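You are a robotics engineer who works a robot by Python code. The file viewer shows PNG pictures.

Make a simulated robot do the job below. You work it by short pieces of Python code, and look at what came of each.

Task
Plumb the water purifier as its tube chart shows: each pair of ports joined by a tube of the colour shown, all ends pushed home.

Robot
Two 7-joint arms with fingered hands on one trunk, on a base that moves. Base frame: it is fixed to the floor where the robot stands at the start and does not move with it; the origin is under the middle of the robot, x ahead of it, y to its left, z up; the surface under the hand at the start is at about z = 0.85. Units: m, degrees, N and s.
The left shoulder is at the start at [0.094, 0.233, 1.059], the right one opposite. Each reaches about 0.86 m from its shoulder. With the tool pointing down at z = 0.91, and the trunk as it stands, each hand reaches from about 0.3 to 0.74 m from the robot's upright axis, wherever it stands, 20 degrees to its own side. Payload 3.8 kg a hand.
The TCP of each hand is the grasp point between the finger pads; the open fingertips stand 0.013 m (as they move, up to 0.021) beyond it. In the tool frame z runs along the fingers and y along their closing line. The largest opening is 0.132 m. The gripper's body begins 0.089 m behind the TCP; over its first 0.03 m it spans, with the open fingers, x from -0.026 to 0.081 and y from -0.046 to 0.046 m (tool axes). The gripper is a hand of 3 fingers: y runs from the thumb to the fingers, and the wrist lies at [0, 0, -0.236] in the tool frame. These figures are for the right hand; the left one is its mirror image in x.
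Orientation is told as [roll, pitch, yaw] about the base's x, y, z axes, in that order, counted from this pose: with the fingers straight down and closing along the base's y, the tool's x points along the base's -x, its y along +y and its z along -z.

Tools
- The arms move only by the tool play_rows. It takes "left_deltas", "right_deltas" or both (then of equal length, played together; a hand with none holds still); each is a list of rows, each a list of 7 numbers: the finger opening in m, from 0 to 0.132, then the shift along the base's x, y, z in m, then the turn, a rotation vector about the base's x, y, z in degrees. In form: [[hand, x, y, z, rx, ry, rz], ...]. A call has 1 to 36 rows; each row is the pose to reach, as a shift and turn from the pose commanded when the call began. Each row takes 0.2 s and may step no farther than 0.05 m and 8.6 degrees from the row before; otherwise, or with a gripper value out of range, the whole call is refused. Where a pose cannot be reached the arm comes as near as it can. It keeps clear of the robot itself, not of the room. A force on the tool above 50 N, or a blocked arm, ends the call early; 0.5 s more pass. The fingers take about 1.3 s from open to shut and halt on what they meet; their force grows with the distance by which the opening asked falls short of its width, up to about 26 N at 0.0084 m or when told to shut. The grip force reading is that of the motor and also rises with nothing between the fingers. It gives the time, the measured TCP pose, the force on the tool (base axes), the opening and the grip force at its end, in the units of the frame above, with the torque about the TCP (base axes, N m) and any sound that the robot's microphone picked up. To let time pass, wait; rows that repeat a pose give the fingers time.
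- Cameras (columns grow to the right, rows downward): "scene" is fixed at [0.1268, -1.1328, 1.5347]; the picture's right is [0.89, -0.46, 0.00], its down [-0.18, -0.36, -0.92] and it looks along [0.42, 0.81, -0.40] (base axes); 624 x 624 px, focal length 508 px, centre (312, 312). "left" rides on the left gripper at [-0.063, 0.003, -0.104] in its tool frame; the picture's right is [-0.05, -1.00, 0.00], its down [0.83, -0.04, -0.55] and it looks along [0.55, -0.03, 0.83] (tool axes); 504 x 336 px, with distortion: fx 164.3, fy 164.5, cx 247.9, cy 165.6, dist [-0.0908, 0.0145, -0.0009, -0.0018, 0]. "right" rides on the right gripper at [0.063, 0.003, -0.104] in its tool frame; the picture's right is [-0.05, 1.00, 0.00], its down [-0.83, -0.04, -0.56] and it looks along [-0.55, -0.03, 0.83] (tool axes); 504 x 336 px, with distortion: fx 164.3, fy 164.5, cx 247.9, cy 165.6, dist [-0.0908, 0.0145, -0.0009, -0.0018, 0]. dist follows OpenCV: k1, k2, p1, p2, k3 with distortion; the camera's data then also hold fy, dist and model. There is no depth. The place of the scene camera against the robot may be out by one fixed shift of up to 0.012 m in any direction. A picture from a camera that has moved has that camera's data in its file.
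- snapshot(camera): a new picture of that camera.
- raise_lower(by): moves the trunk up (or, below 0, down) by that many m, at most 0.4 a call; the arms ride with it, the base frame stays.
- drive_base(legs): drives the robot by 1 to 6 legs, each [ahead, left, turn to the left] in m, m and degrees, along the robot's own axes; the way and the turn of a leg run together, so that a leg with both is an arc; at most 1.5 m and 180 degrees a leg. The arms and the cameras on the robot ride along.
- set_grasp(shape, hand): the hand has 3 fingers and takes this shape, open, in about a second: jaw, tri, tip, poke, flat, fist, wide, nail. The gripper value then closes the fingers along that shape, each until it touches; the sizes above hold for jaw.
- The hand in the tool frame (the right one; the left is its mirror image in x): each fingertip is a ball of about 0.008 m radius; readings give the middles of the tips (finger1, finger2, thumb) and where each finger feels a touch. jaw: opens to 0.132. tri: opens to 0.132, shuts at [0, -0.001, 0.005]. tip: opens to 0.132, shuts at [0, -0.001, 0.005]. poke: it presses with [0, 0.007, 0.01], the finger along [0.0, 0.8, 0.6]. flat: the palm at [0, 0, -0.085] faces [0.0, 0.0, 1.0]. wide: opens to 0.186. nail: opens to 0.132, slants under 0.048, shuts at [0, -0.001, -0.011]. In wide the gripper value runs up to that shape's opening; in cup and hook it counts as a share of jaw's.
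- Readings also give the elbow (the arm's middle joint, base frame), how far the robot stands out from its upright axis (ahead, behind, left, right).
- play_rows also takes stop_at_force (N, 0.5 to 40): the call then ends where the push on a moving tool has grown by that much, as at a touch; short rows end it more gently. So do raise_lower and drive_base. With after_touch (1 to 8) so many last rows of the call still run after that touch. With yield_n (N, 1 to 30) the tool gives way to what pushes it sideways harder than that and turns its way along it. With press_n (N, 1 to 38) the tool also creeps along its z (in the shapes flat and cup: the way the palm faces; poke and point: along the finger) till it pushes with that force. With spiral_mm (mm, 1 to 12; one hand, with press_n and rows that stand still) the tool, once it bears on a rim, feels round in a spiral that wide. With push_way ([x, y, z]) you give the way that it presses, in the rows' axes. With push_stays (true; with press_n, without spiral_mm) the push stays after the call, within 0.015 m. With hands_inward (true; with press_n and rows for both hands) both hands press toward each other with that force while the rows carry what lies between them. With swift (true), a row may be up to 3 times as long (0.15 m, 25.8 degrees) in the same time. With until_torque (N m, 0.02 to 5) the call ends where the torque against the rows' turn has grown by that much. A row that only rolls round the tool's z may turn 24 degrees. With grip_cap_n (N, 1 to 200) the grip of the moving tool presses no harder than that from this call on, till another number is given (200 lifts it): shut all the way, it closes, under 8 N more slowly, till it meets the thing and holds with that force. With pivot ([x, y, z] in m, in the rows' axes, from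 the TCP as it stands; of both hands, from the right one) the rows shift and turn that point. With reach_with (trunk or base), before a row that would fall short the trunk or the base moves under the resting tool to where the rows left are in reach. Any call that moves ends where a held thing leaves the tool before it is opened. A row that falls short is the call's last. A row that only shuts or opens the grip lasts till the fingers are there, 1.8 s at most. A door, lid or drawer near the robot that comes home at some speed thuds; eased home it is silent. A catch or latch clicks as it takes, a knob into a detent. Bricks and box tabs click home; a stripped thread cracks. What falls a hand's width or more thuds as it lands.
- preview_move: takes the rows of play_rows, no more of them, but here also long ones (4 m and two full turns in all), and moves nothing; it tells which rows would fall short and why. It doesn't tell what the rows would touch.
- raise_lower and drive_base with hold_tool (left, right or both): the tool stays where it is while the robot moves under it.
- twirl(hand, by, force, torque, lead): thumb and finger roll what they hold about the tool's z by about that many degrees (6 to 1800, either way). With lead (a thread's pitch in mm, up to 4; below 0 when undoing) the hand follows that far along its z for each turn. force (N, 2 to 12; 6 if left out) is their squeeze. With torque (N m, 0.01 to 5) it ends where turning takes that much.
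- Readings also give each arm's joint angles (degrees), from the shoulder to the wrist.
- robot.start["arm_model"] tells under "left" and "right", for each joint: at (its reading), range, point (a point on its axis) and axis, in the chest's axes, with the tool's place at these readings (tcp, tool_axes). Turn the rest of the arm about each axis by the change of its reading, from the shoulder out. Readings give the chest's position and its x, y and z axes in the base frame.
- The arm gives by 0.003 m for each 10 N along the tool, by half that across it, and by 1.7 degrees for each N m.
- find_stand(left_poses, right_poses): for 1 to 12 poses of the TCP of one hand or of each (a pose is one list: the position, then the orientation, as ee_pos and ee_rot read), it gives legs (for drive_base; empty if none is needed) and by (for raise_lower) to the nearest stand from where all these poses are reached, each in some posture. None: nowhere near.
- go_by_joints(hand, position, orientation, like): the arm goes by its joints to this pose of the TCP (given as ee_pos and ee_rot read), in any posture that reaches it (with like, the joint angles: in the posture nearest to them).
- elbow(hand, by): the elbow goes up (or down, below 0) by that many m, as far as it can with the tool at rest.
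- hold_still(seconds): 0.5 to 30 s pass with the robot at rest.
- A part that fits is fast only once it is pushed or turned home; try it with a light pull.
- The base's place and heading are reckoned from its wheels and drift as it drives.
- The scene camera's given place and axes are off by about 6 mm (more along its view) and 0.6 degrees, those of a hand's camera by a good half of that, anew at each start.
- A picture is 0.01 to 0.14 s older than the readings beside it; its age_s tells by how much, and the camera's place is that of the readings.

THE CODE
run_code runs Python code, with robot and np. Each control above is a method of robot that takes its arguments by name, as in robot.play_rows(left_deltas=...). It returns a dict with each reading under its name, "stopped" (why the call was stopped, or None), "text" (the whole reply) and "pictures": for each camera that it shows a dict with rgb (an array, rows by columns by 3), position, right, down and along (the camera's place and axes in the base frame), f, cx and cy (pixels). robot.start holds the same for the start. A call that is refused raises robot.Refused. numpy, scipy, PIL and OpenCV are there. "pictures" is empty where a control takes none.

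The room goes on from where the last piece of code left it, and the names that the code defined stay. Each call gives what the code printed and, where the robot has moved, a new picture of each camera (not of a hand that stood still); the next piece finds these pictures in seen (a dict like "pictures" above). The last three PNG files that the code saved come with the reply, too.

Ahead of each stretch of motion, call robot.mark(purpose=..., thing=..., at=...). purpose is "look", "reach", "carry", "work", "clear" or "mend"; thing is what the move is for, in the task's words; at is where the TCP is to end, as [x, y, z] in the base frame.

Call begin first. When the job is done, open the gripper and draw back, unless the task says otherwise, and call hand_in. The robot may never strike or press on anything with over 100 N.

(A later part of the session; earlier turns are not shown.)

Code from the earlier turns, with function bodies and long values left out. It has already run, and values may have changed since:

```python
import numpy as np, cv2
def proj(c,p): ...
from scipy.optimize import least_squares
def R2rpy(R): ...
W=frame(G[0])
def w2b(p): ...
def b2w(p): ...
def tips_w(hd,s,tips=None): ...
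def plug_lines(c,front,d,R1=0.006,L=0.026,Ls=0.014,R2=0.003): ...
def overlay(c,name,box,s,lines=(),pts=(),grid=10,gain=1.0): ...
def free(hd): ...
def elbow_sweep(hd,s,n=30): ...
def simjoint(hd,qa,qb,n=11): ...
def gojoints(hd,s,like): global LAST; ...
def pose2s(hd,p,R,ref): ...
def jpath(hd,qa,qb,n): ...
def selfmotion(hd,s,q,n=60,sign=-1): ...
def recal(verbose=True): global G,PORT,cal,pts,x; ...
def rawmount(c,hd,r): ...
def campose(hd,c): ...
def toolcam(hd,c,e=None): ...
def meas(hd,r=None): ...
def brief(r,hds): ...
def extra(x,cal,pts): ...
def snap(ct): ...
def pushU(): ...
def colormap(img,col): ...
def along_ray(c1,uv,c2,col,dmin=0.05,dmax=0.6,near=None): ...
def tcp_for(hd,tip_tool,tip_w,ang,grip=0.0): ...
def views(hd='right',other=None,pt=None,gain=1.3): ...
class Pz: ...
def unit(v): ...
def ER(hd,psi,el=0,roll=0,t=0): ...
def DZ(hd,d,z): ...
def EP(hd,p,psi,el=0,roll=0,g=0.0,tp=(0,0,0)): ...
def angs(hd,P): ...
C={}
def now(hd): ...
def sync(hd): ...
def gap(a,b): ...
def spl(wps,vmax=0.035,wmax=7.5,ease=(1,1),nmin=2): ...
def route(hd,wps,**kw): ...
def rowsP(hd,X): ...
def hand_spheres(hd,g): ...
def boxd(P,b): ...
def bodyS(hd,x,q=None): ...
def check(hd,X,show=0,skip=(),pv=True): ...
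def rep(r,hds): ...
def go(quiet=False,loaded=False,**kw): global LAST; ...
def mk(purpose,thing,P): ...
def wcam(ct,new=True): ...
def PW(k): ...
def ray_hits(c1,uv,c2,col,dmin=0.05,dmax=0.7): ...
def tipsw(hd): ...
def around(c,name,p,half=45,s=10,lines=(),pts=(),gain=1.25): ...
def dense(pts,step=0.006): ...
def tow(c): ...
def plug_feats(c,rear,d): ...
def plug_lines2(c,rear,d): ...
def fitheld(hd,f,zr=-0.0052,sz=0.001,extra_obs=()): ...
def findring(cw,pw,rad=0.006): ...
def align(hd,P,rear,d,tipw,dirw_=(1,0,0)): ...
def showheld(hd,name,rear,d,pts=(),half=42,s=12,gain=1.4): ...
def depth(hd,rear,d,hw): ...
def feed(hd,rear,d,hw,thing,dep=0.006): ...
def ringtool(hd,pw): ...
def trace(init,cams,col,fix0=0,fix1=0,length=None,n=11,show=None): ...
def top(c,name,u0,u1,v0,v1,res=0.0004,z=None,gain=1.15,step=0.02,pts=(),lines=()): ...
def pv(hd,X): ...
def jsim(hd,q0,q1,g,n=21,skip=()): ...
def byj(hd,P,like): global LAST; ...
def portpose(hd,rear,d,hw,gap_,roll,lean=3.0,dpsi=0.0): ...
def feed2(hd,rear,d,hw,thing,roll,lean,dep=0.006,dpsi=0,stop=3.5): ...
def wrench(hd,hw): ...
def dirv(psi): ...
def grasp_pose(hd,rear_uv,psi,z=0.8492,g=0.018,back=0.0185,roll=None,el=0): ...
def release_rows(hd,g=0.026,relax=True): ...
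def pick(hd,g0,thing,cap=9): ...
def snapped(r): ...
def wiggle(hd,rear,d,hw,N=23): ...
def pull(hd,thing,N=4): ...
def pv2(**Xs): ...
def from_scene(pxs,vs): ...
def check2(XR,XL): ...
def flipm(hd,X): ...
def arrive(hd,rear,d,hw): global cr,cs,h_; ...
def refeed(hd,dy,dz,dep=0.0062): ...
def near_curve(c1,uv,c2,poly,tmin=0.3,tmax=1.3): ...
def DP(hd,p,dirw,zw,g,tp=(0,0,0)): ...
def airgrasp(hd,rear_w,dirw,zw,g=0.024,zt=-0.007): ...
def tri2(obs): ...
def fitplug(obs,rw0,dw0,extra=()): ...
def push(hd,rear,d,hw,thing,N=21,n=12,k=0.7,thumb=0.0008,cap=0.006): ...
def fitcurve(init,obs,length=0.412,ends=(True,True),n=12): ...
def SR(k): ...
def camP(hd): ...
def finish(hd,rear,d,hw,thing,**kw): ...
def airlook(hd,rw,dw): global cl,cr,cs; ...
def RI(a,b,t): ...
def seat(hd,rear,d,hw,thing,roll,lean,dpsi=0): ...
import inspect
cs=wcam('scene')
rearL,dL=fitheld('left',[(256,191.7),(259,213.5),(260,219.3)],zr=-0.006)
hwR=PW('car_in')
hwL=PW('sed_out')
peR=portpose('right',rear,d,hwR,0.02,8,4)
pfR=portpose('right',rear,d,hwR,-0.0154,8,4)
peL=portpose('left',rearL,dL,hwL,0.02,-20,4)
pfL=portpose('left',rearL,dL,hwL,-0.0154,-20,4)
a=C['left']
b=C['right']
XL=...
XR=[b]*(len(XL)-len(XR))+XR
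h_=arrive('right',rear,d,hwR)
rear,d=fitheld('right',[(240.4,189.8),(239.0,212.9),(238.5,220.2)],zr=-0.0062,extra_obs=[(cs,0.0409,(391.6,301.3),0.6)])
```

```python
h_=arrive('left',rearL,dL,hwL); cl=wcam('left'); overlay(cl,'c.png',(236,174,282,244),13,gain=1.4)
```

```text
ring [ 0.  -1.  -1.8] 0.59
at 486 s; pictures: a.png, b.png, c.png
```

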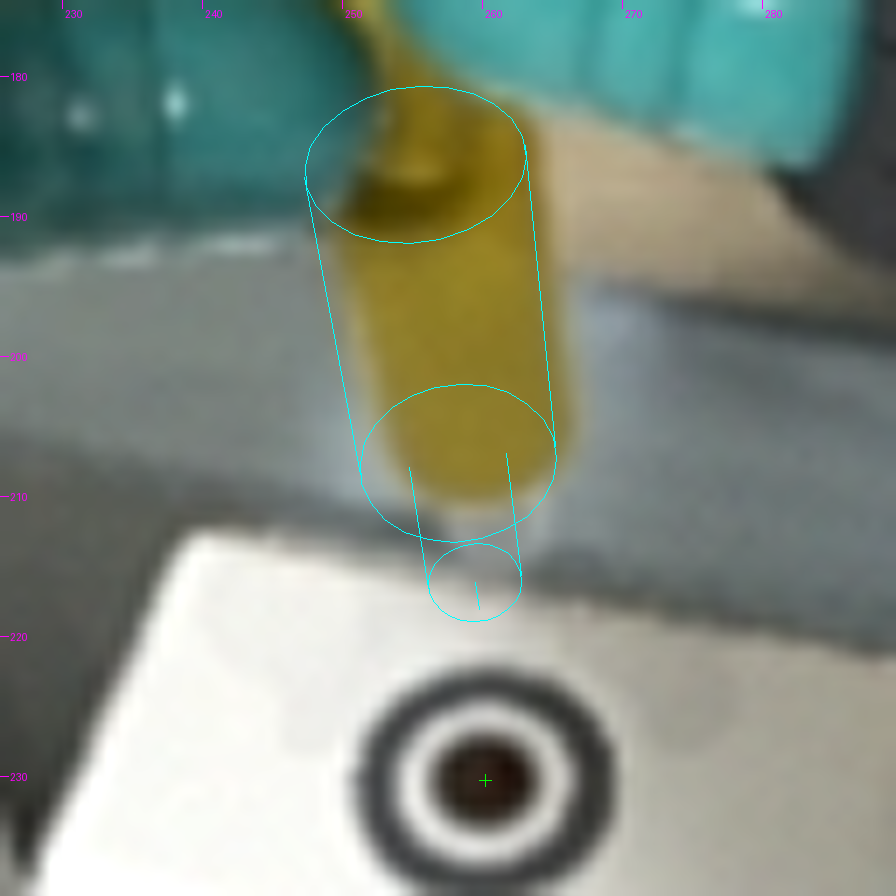

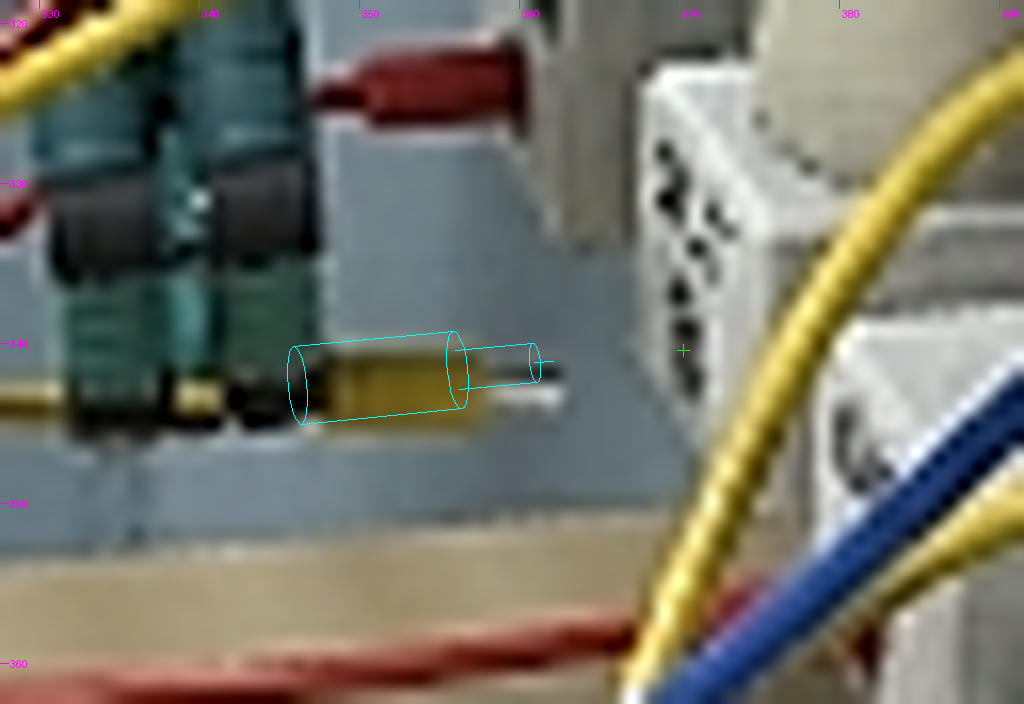

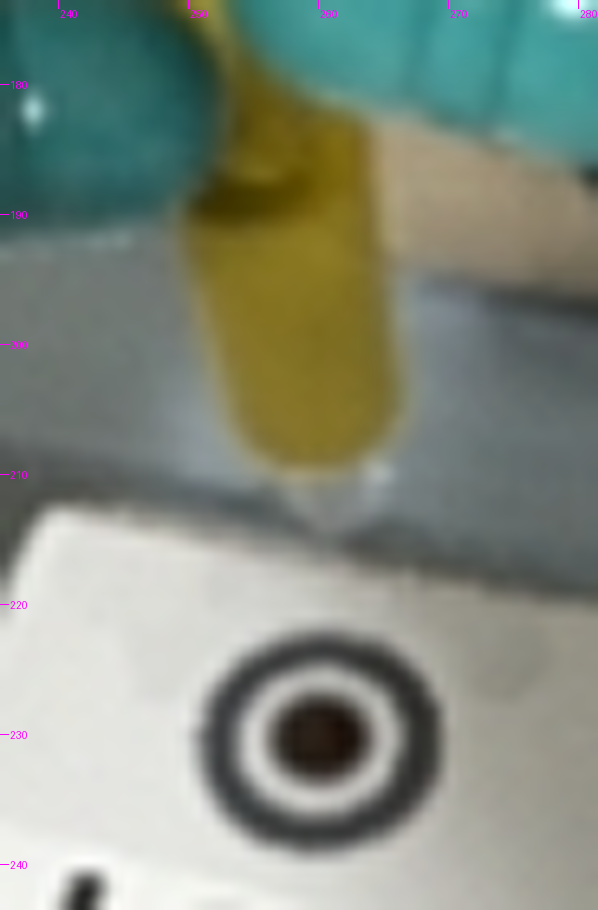

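```python
rearL,dL=fitheld('left',[(257.3,190.6),(260.3,210.0),(261.6,215.2)],zr=-0.0055,sz=0.0015,extra_obs=[(cs,0.0409,(362.9,342.6),0.5),(cs,0.0127,(352.5,343.1),0.6)])
showheld('left','c.png',rearL,dL,[h_],half=32,s=14,gain=1.4)
pfL=portpose('left',rearL,dL,h_,-0.0154,-20,4); print(pfL.p,angs('left',pfL)); check('left',spl([C['left'],pfL],vmax=0.01),pv=False)
```

```text
held: rear [18.5 -7.6 -3.4] yaw,pitch [-11.6   7.2] tip [ 58.2 -15.7   1.6] res [-0.2  0.4  0.4  0.2 -0.3  0.5  1.4  0.6 -0.7  1.  -1.5  0.5]
[0.7337 0.0017 0.9624] [ -8.5993  10.4863 -18.4919]
left rows 5 margin 26 ikerr 0.0 q end [108, 61, -104, 90, -60, 51, 119] {'unit': (0.013, 4, 39), 'R2': (0.029, 4, 24)}
at 486 s; pictures: c.png
```

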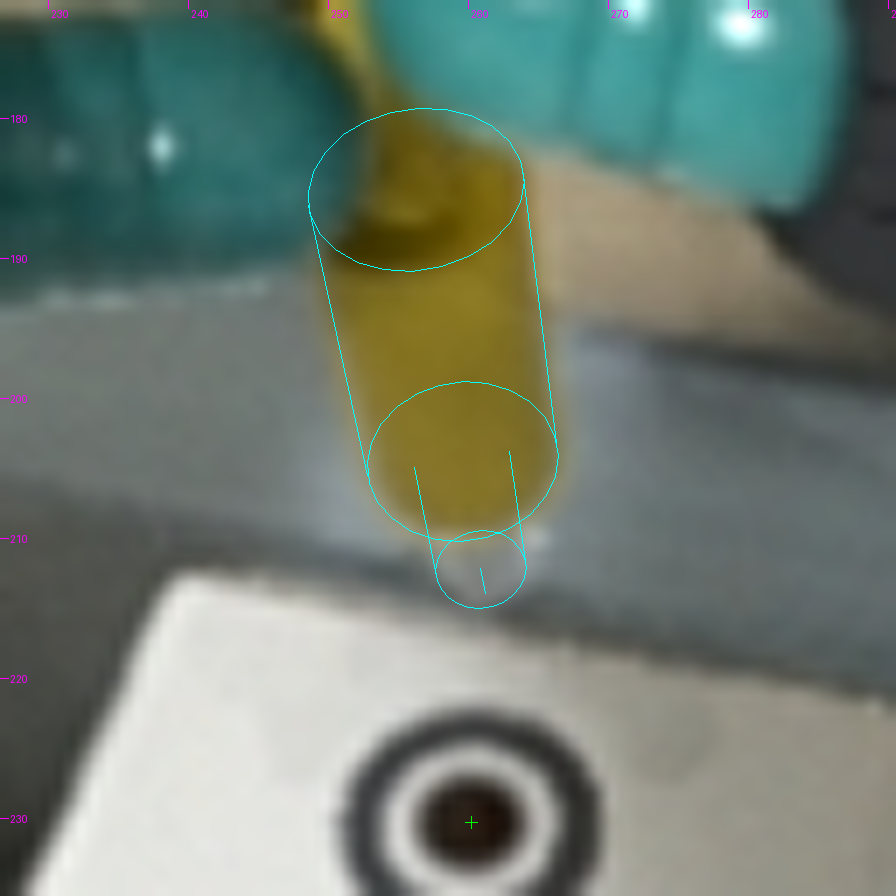

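```python
ok=seat('left',rearL,dL,h_,'yellow tube at SEDIMENT OUT',-20,4)
```

```text
tip-hole [-19.3   0.8  -6.1]
left t 488.3 p [0.724  0.0009 0.9637] ang [ -8.8  10.4 -18.4] err [-0.3 -0.8  1.2] F [-2.8 -0.7  1.1] Fm  w 0.0 gf 8.8 q [123, 57, -127, 92, -42, 40, 108]
   tips [[-0.0117, 0.0044, -0.0099], [0.0115, 0.0042, -0.0113], [0.0002, -0.0109, -0.011]] touch None
depth [ 5.7 -0.9  1.2]
side shift [ 0.   0.6 -0.3]
left t 493.9 p [0.7372 0.0007 0.9625] ang [ -9.1  10.  -18.3] err [12.9 -1.6  0.3] F [-20.    0.1   1.9] Fm [-19.2   0.3   2.1] w 0.0 gf 9.0 q [121, 56, -125, 87, -40, 43, 106]
   tips [[-0.0117, 0.0044, -0.0099], [0.0115, 0.0042, -0.0113], [0.0002, -0.0109, -0.011]] touch [None, [0.0168, -0.001, -0.0039], None]
  >> heard: snap
depth [19.  -1.5 -0.3]
F [-19.2   0.3   2.1] M at hole [-0.013  0.025 -0.039]
left t 498.2 p [0.7304 0.0014 0.9643] ang [ -8.8  10.8 -18.4] err [-2.4  0.7  1.8] F [ 6.1 -0.2  0.9] Fm [ 3.8 -0.4 -0. ] w 0.0 gf 8.4 q [122, 57, -126, 91, -42, 41, 108]
   tips [[-0.0117, 0.0044, -0.0099], [0.0122, 0.0039, -0.0096], [-0.0002, -0.0107, -0.0101]] touch None
pull moved mm -6.9
SNAP True
at 501 s; pictures: scene, left, a.png, b.png
```

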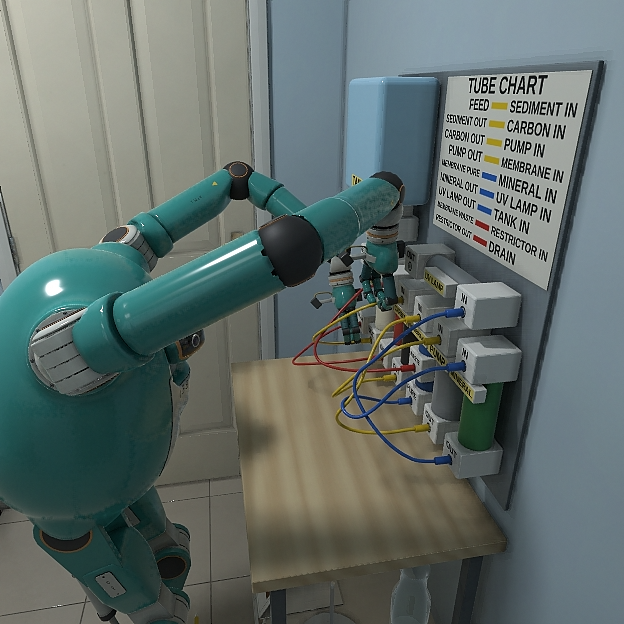

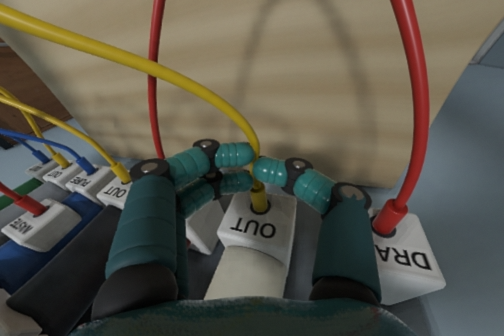

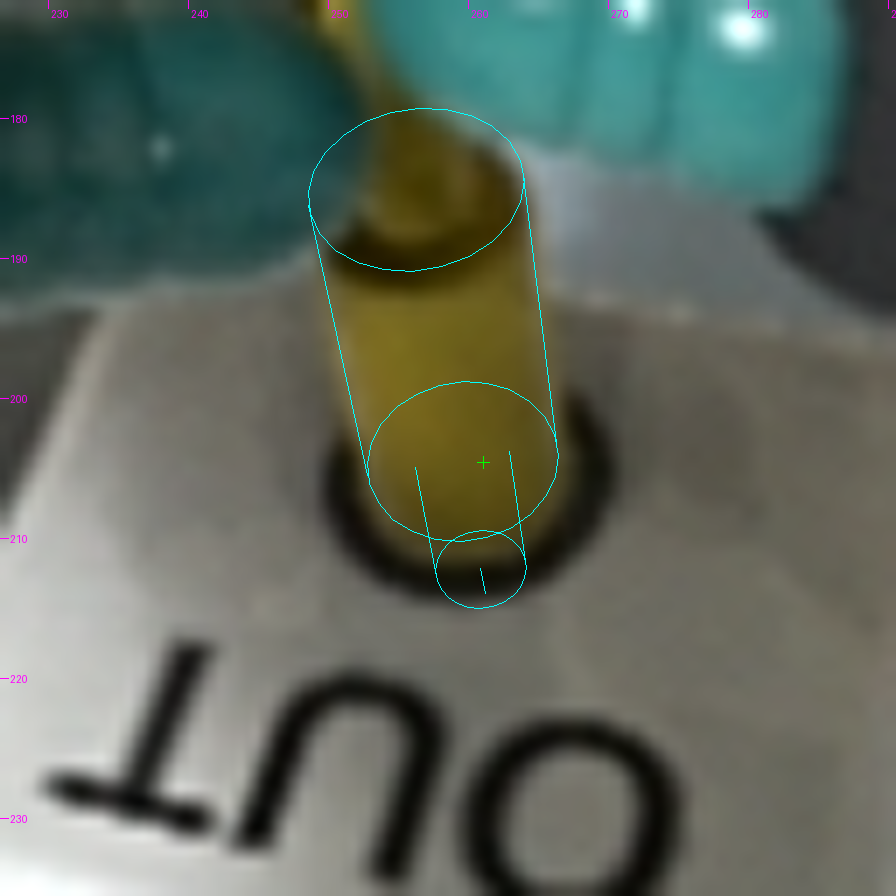

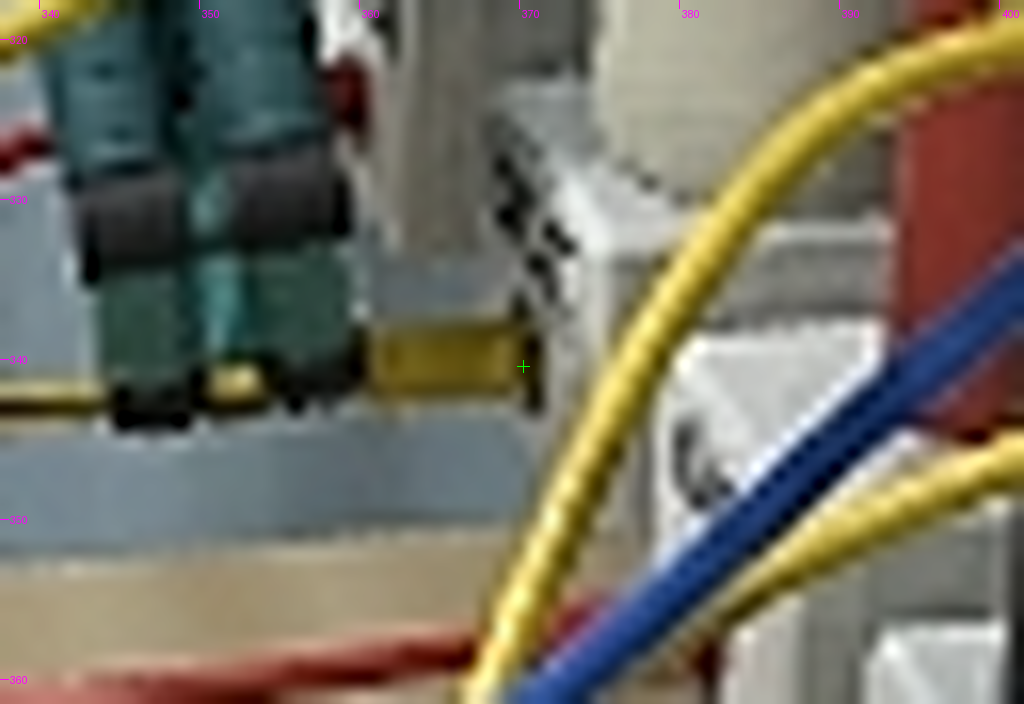

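```python
print(b2w([0.1404,-0.1955,0]))
def floorpt(c,uv,z=0.004):
    # invert projection numerically
    s=least_squares(lambda x:proj(c,np.array([x[0],x[1],z]))-np.array(uv),[0.4,-0.15]); return s.x.round(3)
print('scene yellow plug',floorpt(cs,(196.2,616)))
for p in [(0.38,-0.2),(0.38,0.0)]:
  for psi in (0,-90):
    g=EP('right',[p[0],p[1],0.0],psi,0,0,0.02)
    r=robot.find_stand(right_poses=[[float(t) for t in w2b(g.p)]+[float(t) for t in R2rpy(W@g.R)]]); print(p,psi,r['text'][:400])
print(robot.start['text'][:1500])
```

```text
[ 0.1879 -0.1504  0.    ]
scene yellow plug [0.276 0.065]
(0.38, -0.2) 0 legs: [[-0.075, 0.15, 0.0]]
by: -0.4
(0.38, -0.2) -90 legs: [[-0.075, 0.15, 0.0]]
by: -0.4
(0.38, 0.0) 0 legs: [[-0.075, 0.375, 0.0]]
by: -0.4
(0.38, 0.0) -90 legs: [[-0.075, 0.375, 0.0]]
by: -0.4
clock: 0.0
left_ee_pos: [0.4391, -0.0121, 0.9883]
left_ee_rot: [0.0, 0.1, -0.1]
left_contact_force: [-0.5, 0.3, -0.4]
left_moment: [-0.02, -0.03, -0.01]
left_gripper_width: 0.1318
left_finger_force: 0.0
left_shape: jaw
left_fingertips: [[-0.0117, 0.0742, 0.005], [0.012, 0.0737, 0.0046], [0.0003, -0.0744, 0.0038]]
left_joint angles: [127.3, 40.0, -60.8, 97.2, -75.2, 105.8, -0.9]
left_elbow: [0.4062, 0.2696, 1.1365]
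right_ee_pos: [0.39, -0.4753, 0.9869]
right_ee_rot: [-0.1, -0.1, 0.0]
right_contact_force: [-0.3, 0.4, -0.7]
right_moment: [-0.02, 0.02, 0.01]
right_gripper_width: 0.1318
right_finger_force: 0.0
right_shape: jaw
right_fingertips: [[0.0126, 0.0734, 0.0054], [-0.0127, 0.0739, 0.005], [0.0003, -0.0752, 0.0035]]
right_joint angles: [18.9, 99.2, 38.7, 101.8, 103.8, -115.2, -66.4]
right_elbow: [0.1338, -0.5528, 1.0899]
trunk travel left (down, up): [-0.35, 0.132]
robot x, y, heading: [0.0001, 0.0001, -0.1]
stands out: [0.526, 0.28, 0.332, 0.619]
chest position: [0.0458, -0.0001, 1.0503]
chest axes: [[0.874, 0.0, -0.4859], [0.0, 1.0, 0.0], [0.4859, 0.0, 0.874]]
at 506 s; pictures: scene
```

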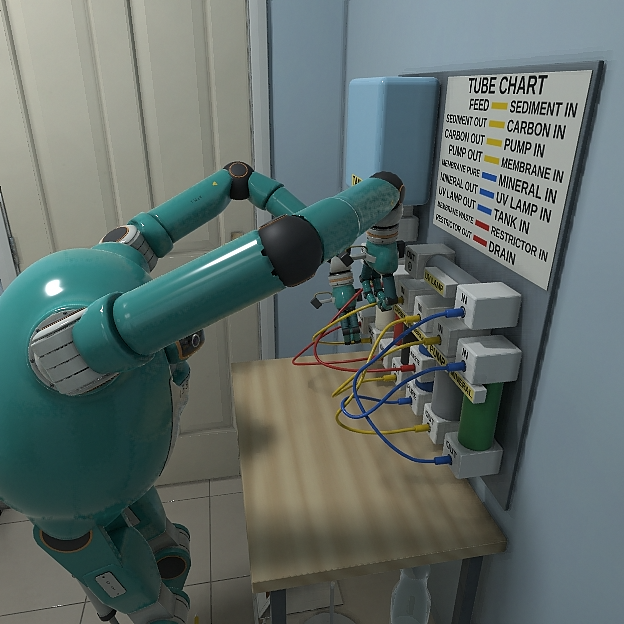

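```python
for hd,p in [('right',(1.0,-0.35)),('right',(1.0,-0.15)),('left',(1.0,0.05))]:
    g=EP(hd,[p[0],p[1],-0.002],-60,0,0,0.02)
    r=robot.find_stand(**{hd+'_poses':[[float(t) for t in w2b(g.p)]+[float(t) for t in R2rpy(W@g.R)]]}); print(hd,p,r['text'][:400].replace('\n',' '))
RR=release_rows('right'); b=RR[-1]; RL=release_rows('left'); a=RL[-1]
wR=EP('right',[0.47,-0.33,1.10],10,0,0,0.026); wL=EP('left',[0.47,0.05,1.10],-25,0,0,0.026)
XR=RR+spl([b,b.mv(-b.R[:,2]*0.035+[-0.008,0,0]),EP('right',[0.62,-0.23,1.2],8,3,4,0.026),EP('right',[0.52,-0.29,1.16],9,1,2,0.026),wR],vmax=0.035)
XL=RL+spl([a,a.mv(-a.R[:,2]*0.035+[-0.008,0,0]),EP('left',[0.64,0.055,1.06],-14,6,-12,0.026),wL],vmax=0.03)
check('right',XR,pv=False); check('left',XL,pv=False); check2(XR,XL); flipm('right',XR); print(len(XR),len(XL),pv2(right=XR,left=XL)[:30])
```

```text
right (1.0, -0.35) legs: None by: None
right (1.0, -0.15) legs: None by: None
left (1.0, 0.05) legs: None by: None
right rows 15 margin 8 ikerr 0.0 q end [119, 81, -76, 136, 122, -88, -20] {'unit': (0.027, 0, 9), 'uv': (0.008, 1, 39)}
left rows 15 margin 8 ikerr 0.0 q end [126, 85, -86, 136, -58, 85, 141] {'unit': (0.016, 1, 39), 'R2': (0.029, 1, 24)}
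arm gap min 0.138 at 1
flip margin 31 at 14
15 15 every row is in reach
left fin
at 512 s; pictures: scene
```

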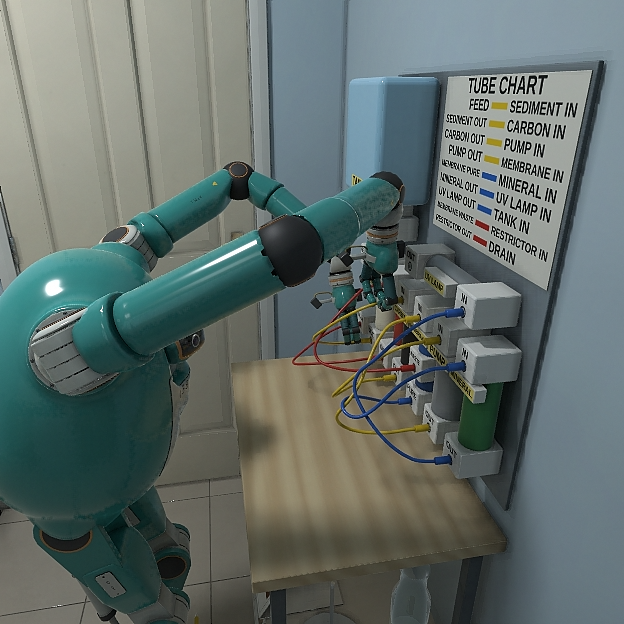

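```python
mk('clear','yellow tube at CARBON IN and SEDIMENT OUT',wR)
r=go(right=XR,left=XL,loaded=True)
cl=wcam('left'); cr=wcam('right'); cs=wcam('scene')
top(cr,'a.png',0.0,0.6,-0.5,0.3,0.0008,z=0.004,gain=2.0,step=0.1); top(cl,'b.png',0.0,0.6,-0.5,0.3,0.0008,z=0.004,gain=2.0,step=0.1)
```

```text
left t 518.3 p [0.4674 0.0492 1.1004] ang [-24.8  -0.   -0.2] err [-2.6 -0.8  0.4] F [0.3 0.4 0.7] Fm  w 0.0261 gf 0.1 q [152, 83, -116, 137, -54, 76, 134]
right t 518.3 p [ 0.4653 -0.33    1.1005] ang [ 9.7 -0.2  0.1] err [-4.7 -0.   0.5] F [-0.3  0.   0.2] Fm  w 0.0256 gf 0.0 q [131, 82, -89, 136, 124, -83, -22]
at 522 s; pictures: scene, right, left, a.png, b.png
```

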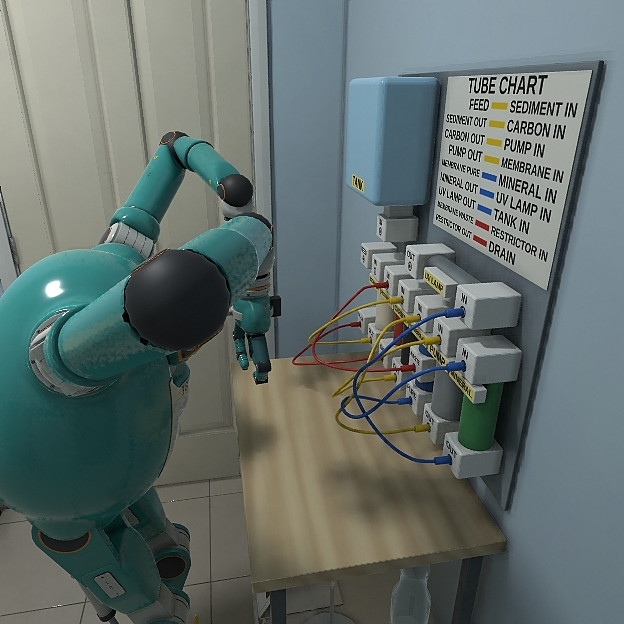

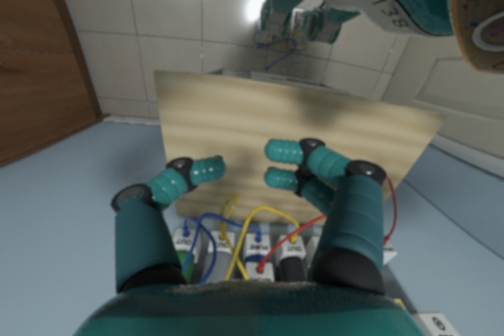

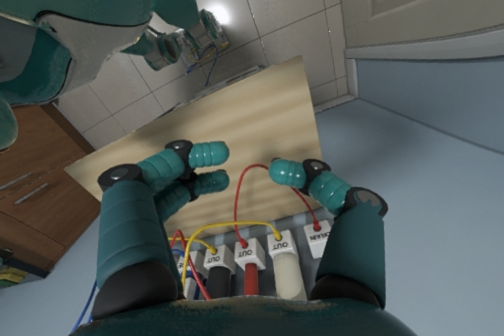

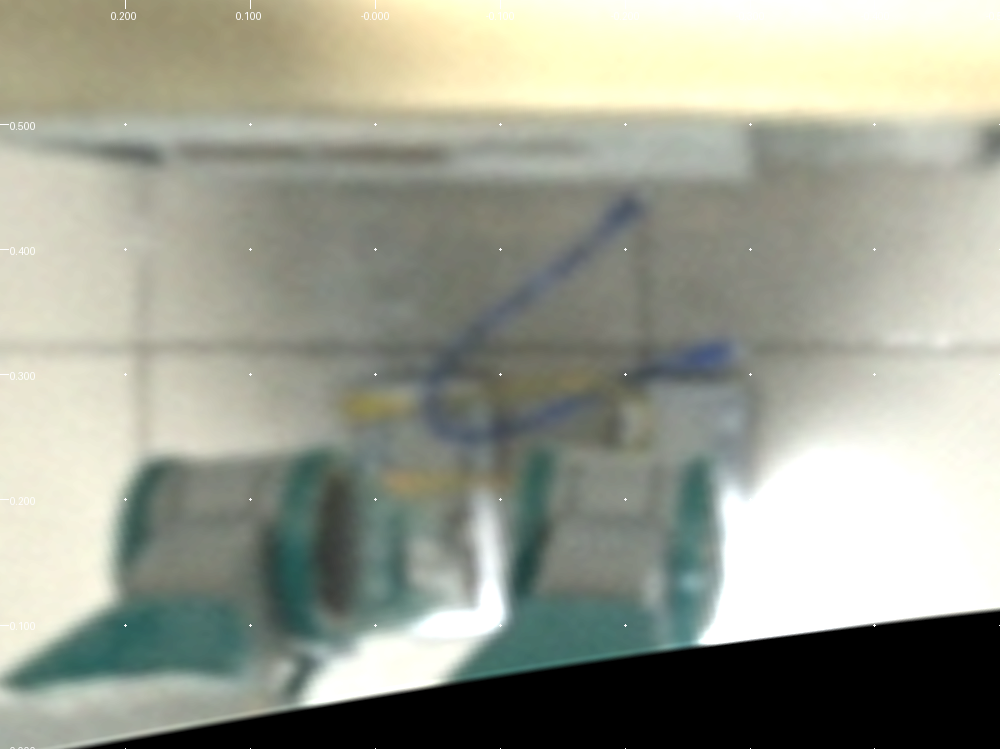

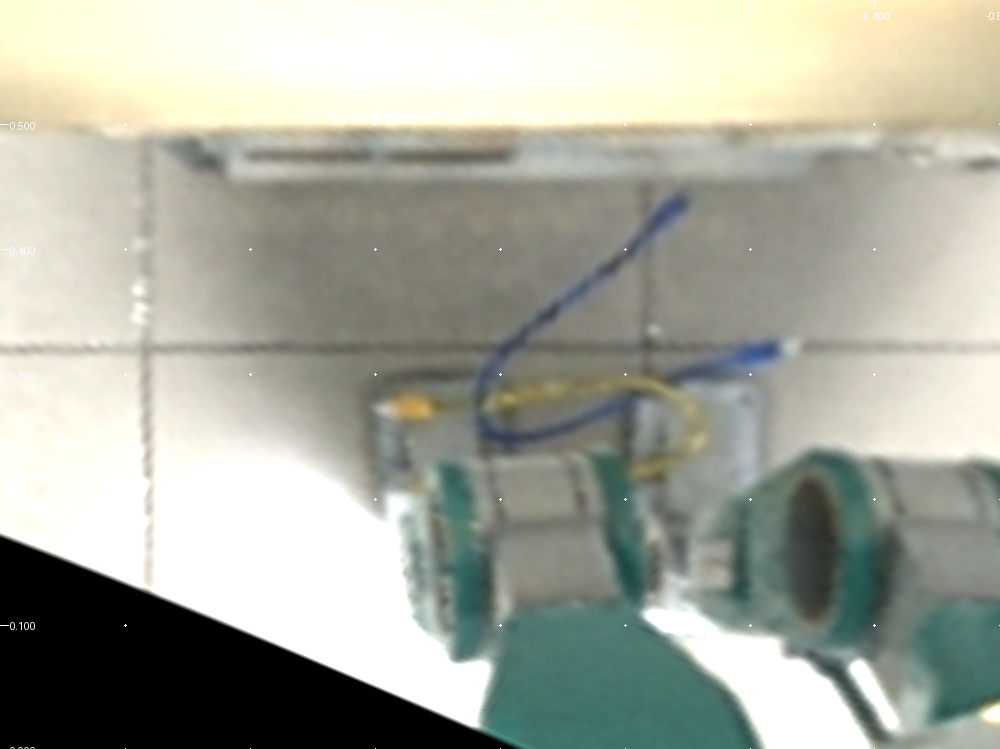

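```python
def avg(cam,n=6):
    cs_=[wcam(cam) for i in range(n)]; c=dict(cs_[-1]); c['rgb']=np.mean([x['rgb'].astype(float) for x in cs_],axis=0); return c
cl=avg('left',4); cr=avg('right',4); cs=avg('scene',2)
overlay(cr,'a.png',(240,5,340,85),11,gain=1.8); overlay(cl,'b.png',(160,15,250,95),11,gain=1.8); overlay(cs,'c.png',(150,570,260,624),9,gain=1.6)
```

```text
at 530 s; pictures: a.png, b.png, c.png
```

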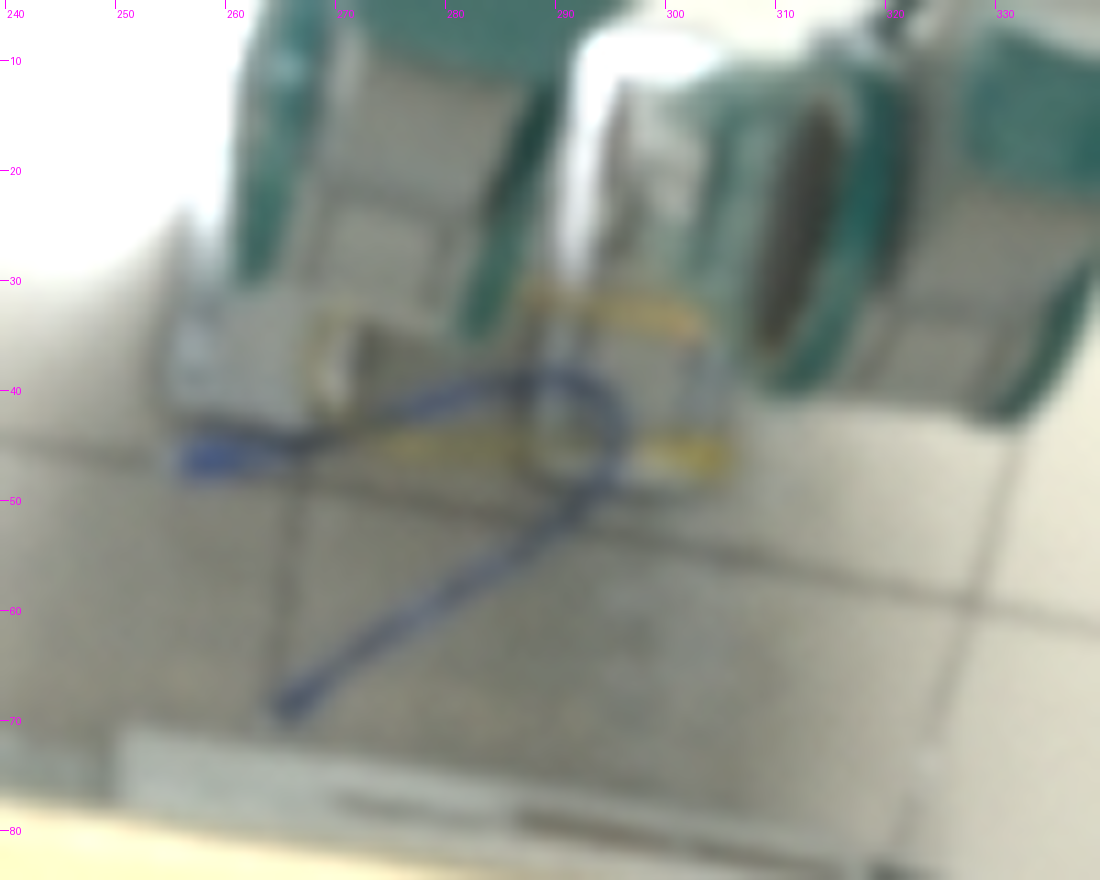

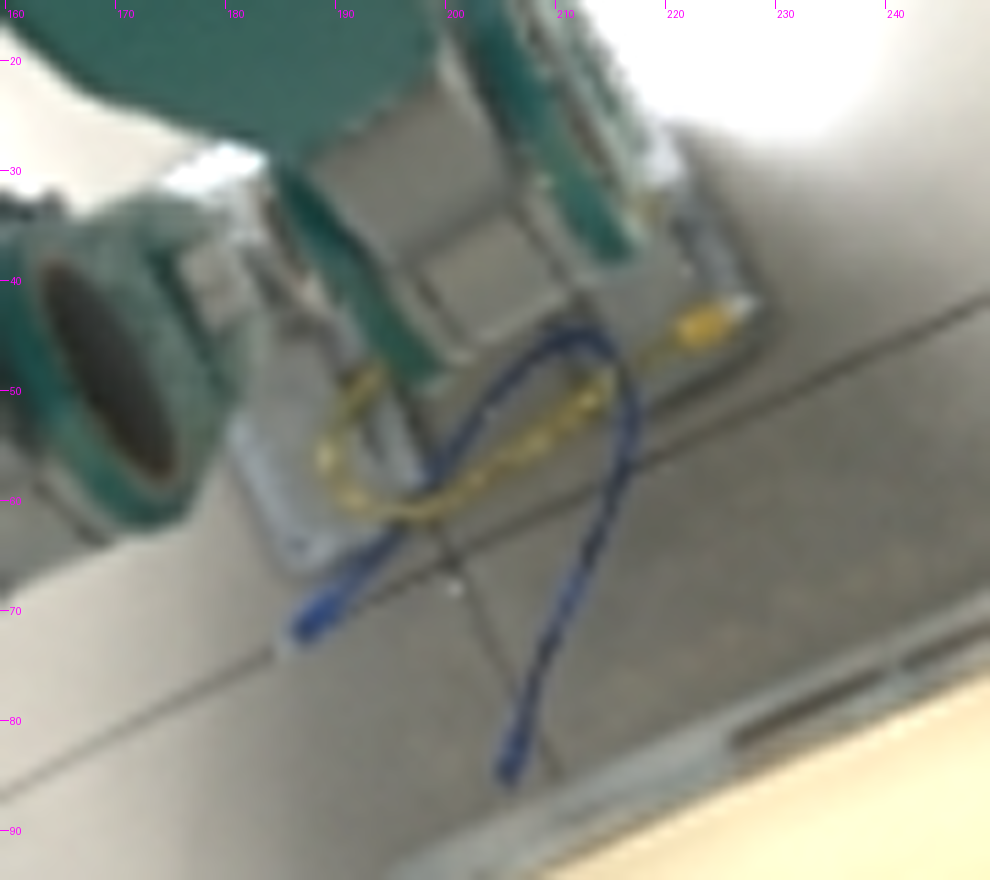

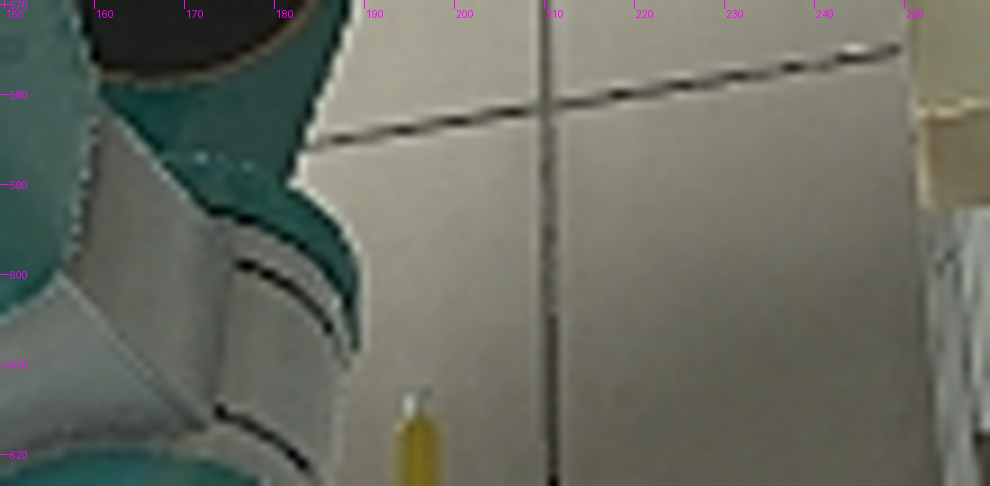

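```python
for n,o in [('Y plug',[(cr,(303,46)),(cl,(223.3,44.2)),(cs,(196,620))]),('Y plug (2cam)',[(cr,(303,46)),(cl,(223.3,44.2))]),('B plug right',[(cr,(258.5,46.2)),(cl,(188,71))]),('B plug front',[(cr,(266,68.3)),(cl,(205.9,84))]),('Y apex',[(cr,(268.3,37.5)),(cl,(189.3,56.5))]),('B apex',[(cr,(295.3,44.5)),(cl,(215,47.8))]),('tile X',[(cr,(266.6,48)),(cl,(200,66))]),('R foot outer corner',[(cr,(255.3,42)),(cl,(186.5,66))]),('L foot outer corner',[(cr,(305.5,49)),(cl,(228.5,45))]),('L knee front',[(cr,(322,41.5)),(cl,(206,44.5))])]:
    print(n,tri2(o))
```

```text
Y plug (array([ 0.2855, -0.0233,  0.105 ]), [[0.1, -0.1], [-0.0, 0.1], [0.2, 0.2]])
Y plug (2cam) (array([ 0.2853, -0.0232,  0.1021]), [[0.0, -0.1], [0.0, 0.1]])
B plug right (array([ 0.3249, -0.2747,  0.1127]), [[-0.1, 0.3], [-0.1, -0.2]])
B plug front (array([ 0.4308, -0.2137,  0.1035]), [[-0.1, 0.3], [-0.1, -0.2]])
Y apex (array([ 0.2698, -0.2272,  0.115 ]), [[0.2, -1.2], [0.5, 1.0]])
B apex (array([ 0.2854, -0.0721,  0.1158]), [[0.0, -0.3], [0.1, 0.3]])
tile X (array([ 0.3222, -0.219 ,  0.0177]), [[-0.1, 0.5], [-0.2, -0.4]])
R foot outer corner (array([ 0.2957, -0.2921,  0.0382]), [[0.1, -0.7], [0.3, 0.6]])
L foot outer corner (array([0.2969, 0.0007, 0.0831]), [[-0.1, 0.1], [-0.0, -0.1]])
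L knee front (array([ 0.2979, -0.0533,  0.4546]), [[-0.2, 0.5], [-0.2, -0.5]])
at 530 s; pictures: none, as the robot has not moved
```

```python
def fs(hd,g):
    r=robot.find_stand(**{hd+'_poses':[[float(t) for t in w2b(x.p)]+[float(t) for t in R2rpy(W@x.R)] for x in (g if isinstance(g,list) else [g])]}); return r['text'].replace('\n',' ')
for hd in ('right','left'):
    for p in [(0.417,-0.20),(0.38,-0.16)]:
        for el,roll in [(0,0),(-20,0),(-40,0),(0,20),(0,-20)]:
            g=EP(hd,[p[0],p[1],0.10],-42,el,roll,0.02); print(hd,p,el,roll,'wrist',(g.at([0,0,-0.236])-[0.188,-0.15,0]).round(2),fs(hd,g))
```

```text
right (0.417, -0.2) 0 0 wrist [ 0.23 -0.05  0.34] legs: [[-0.075, 0.0, 0.0]] by: -0.4
right (0.417, -0.2) -20 0 wrist [ 0.29 -0.1   0.32] legs: [] by: -0.4
right (0.417, -0.2) -40 0 wrist [ 0.34 -0.15  0.28] legs: [[-0.075, 0.0, 0.0], [0.0, 0.0, 30.0]] by: -0.4
right (0.417, -0.2) 0 20 wrist [ 0.17 -0.11  0.32] legs: [[-0.075, 0.0, 0.0]] by: -0.4
right (0.417, -0.2) 0 -20 wrist [0.28 0.01 0.32] legs: [[-0.075, 0.15, 0.0]] by: -0.4
right (0.38, -0.16) 0 0 wrist [ 0.19 -0.01  0.34] legs: [[-0.075, 0.0, 0.0]] by: -0.4
right (0.38, -0.16) -20 0 wrist [ 0.25 -0.06  0.32] legs: [] by: -0.4
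right (0.38, -0.16) -40 0 wrist [ 0.3  -0.11  0.28] legs: [[-0.075, 0.0, 0.0], [0.0, 0.0, 30.0]] by: -0.4
right (0.38, -0.16) 0 20 wrist [ 0.14 -0.07  0.32] legs: [[-0.15, 0.0, 0.0]] by: -0.4
right (0.38, -0.16) 0 -20 wrist [0.25 0.05 0.32] legs: [[-0.075, 0.15, 0.0]] by: -0.4
left (0.417, -0.2) 0 0 wrist [ 0.23 -0.05  0.34] legs: [[-0.075, -0.075, 0.0]] by: -0.4
left (0.417, -0.2) -20 0 wrist [ 0.29 -0.1   0.32] legs: [[-0.075, -0.15, 0.0], [0.0, 0.0, -15.0]] by: -0.4
left (0.417, -0.2) -40 0 wrist [ 0.34 -0.15  0.28] legs: [[-0.075, -0.225, 0.0], [0.0, 0.0, -30.0]] by: -0.4
left (0.417, -0.2) 0 20 wrist [ 0.17 -0.11  0.32] legs: [[-0.075, -0.225, 0.0]] by: -0.4
left (0.417, -0.2) 0 -20 wrist [0.28 0.01 0.32] legs: [[-0.075, -0.15, 0.0]] by: -0.4
left (0.38, -0.16) 0 0 wrist [ 0.19 -0.01  0.34] legs: [[-0.075, -0.075, 0.0]] by: -0.4
left (0.38, -0.16) -20 0 wrist [ 0.25 -0.06  0.32] legs: [[-0.075, -0.15, 0.0]] by: -0.4
left (0.38, -0.16) -40 0 wrist [ 0.3  -0.11  0.28] legs: [[-0.075, -0.15, 0.0], [0.0, 0.0, -30.0]] by: -0.4
left (0.38, -0.16) 0 20 wrist [ 0.14 -0.07  0.32] legs: [[-0.15, -0.15, 0.0]] by: -0.4
left (0.38, -0.16) 0 -20 wrist [0.25 0.05 0.32] legs: [[-0.075, -0.075, 0.0]] by: -0.4
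at 541 s; pictures: scene
```

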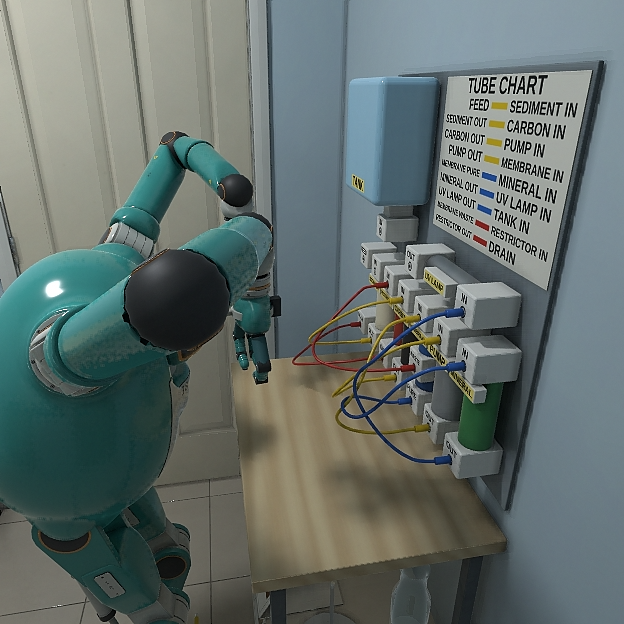

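```python
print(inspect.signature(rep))
robot.mark(purpose='mend',thing='fallen blue and yellow tubes',at=[float(t) for t in w2b(now('right').p+[-0.38,0,0])])
r=robot.drive_base(legs=[[-0.38,0,0]]); LAST=r
for h in ('left','right'): m=now(h); C[h]=Pz(m.p,m.R,C[h].g)
print(r['text'][:60]); print([ (k,r[k]) for k in r if k.startswith(('robot','stands','chest','heard','stopped'))])
cl=avg('left',2); cr=avg('right',2); cs=wcam('scene')
top(cr,'a.png',-0.3,0.5,-0.55,0.25,0.0008,z=0.104,gain=1.6,step=0.1); top(cl,'b.png',-0.3,0.5,-0.55,0.25,0.0008,z=0.104,gain=1.6,step=0.1)
```

```text
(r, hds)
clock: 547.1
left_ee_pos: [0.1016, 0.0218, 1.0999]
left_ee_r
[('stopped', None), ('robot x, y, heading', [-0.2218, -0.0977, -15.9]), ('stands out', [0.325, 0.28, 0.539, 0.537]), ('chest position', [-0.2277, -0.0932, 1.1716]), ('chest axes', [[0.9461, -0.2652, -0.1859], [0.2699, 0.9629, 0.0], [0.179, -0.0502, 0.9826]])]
at 551 s; pictures: scene, right, left, a.png, b.png
```

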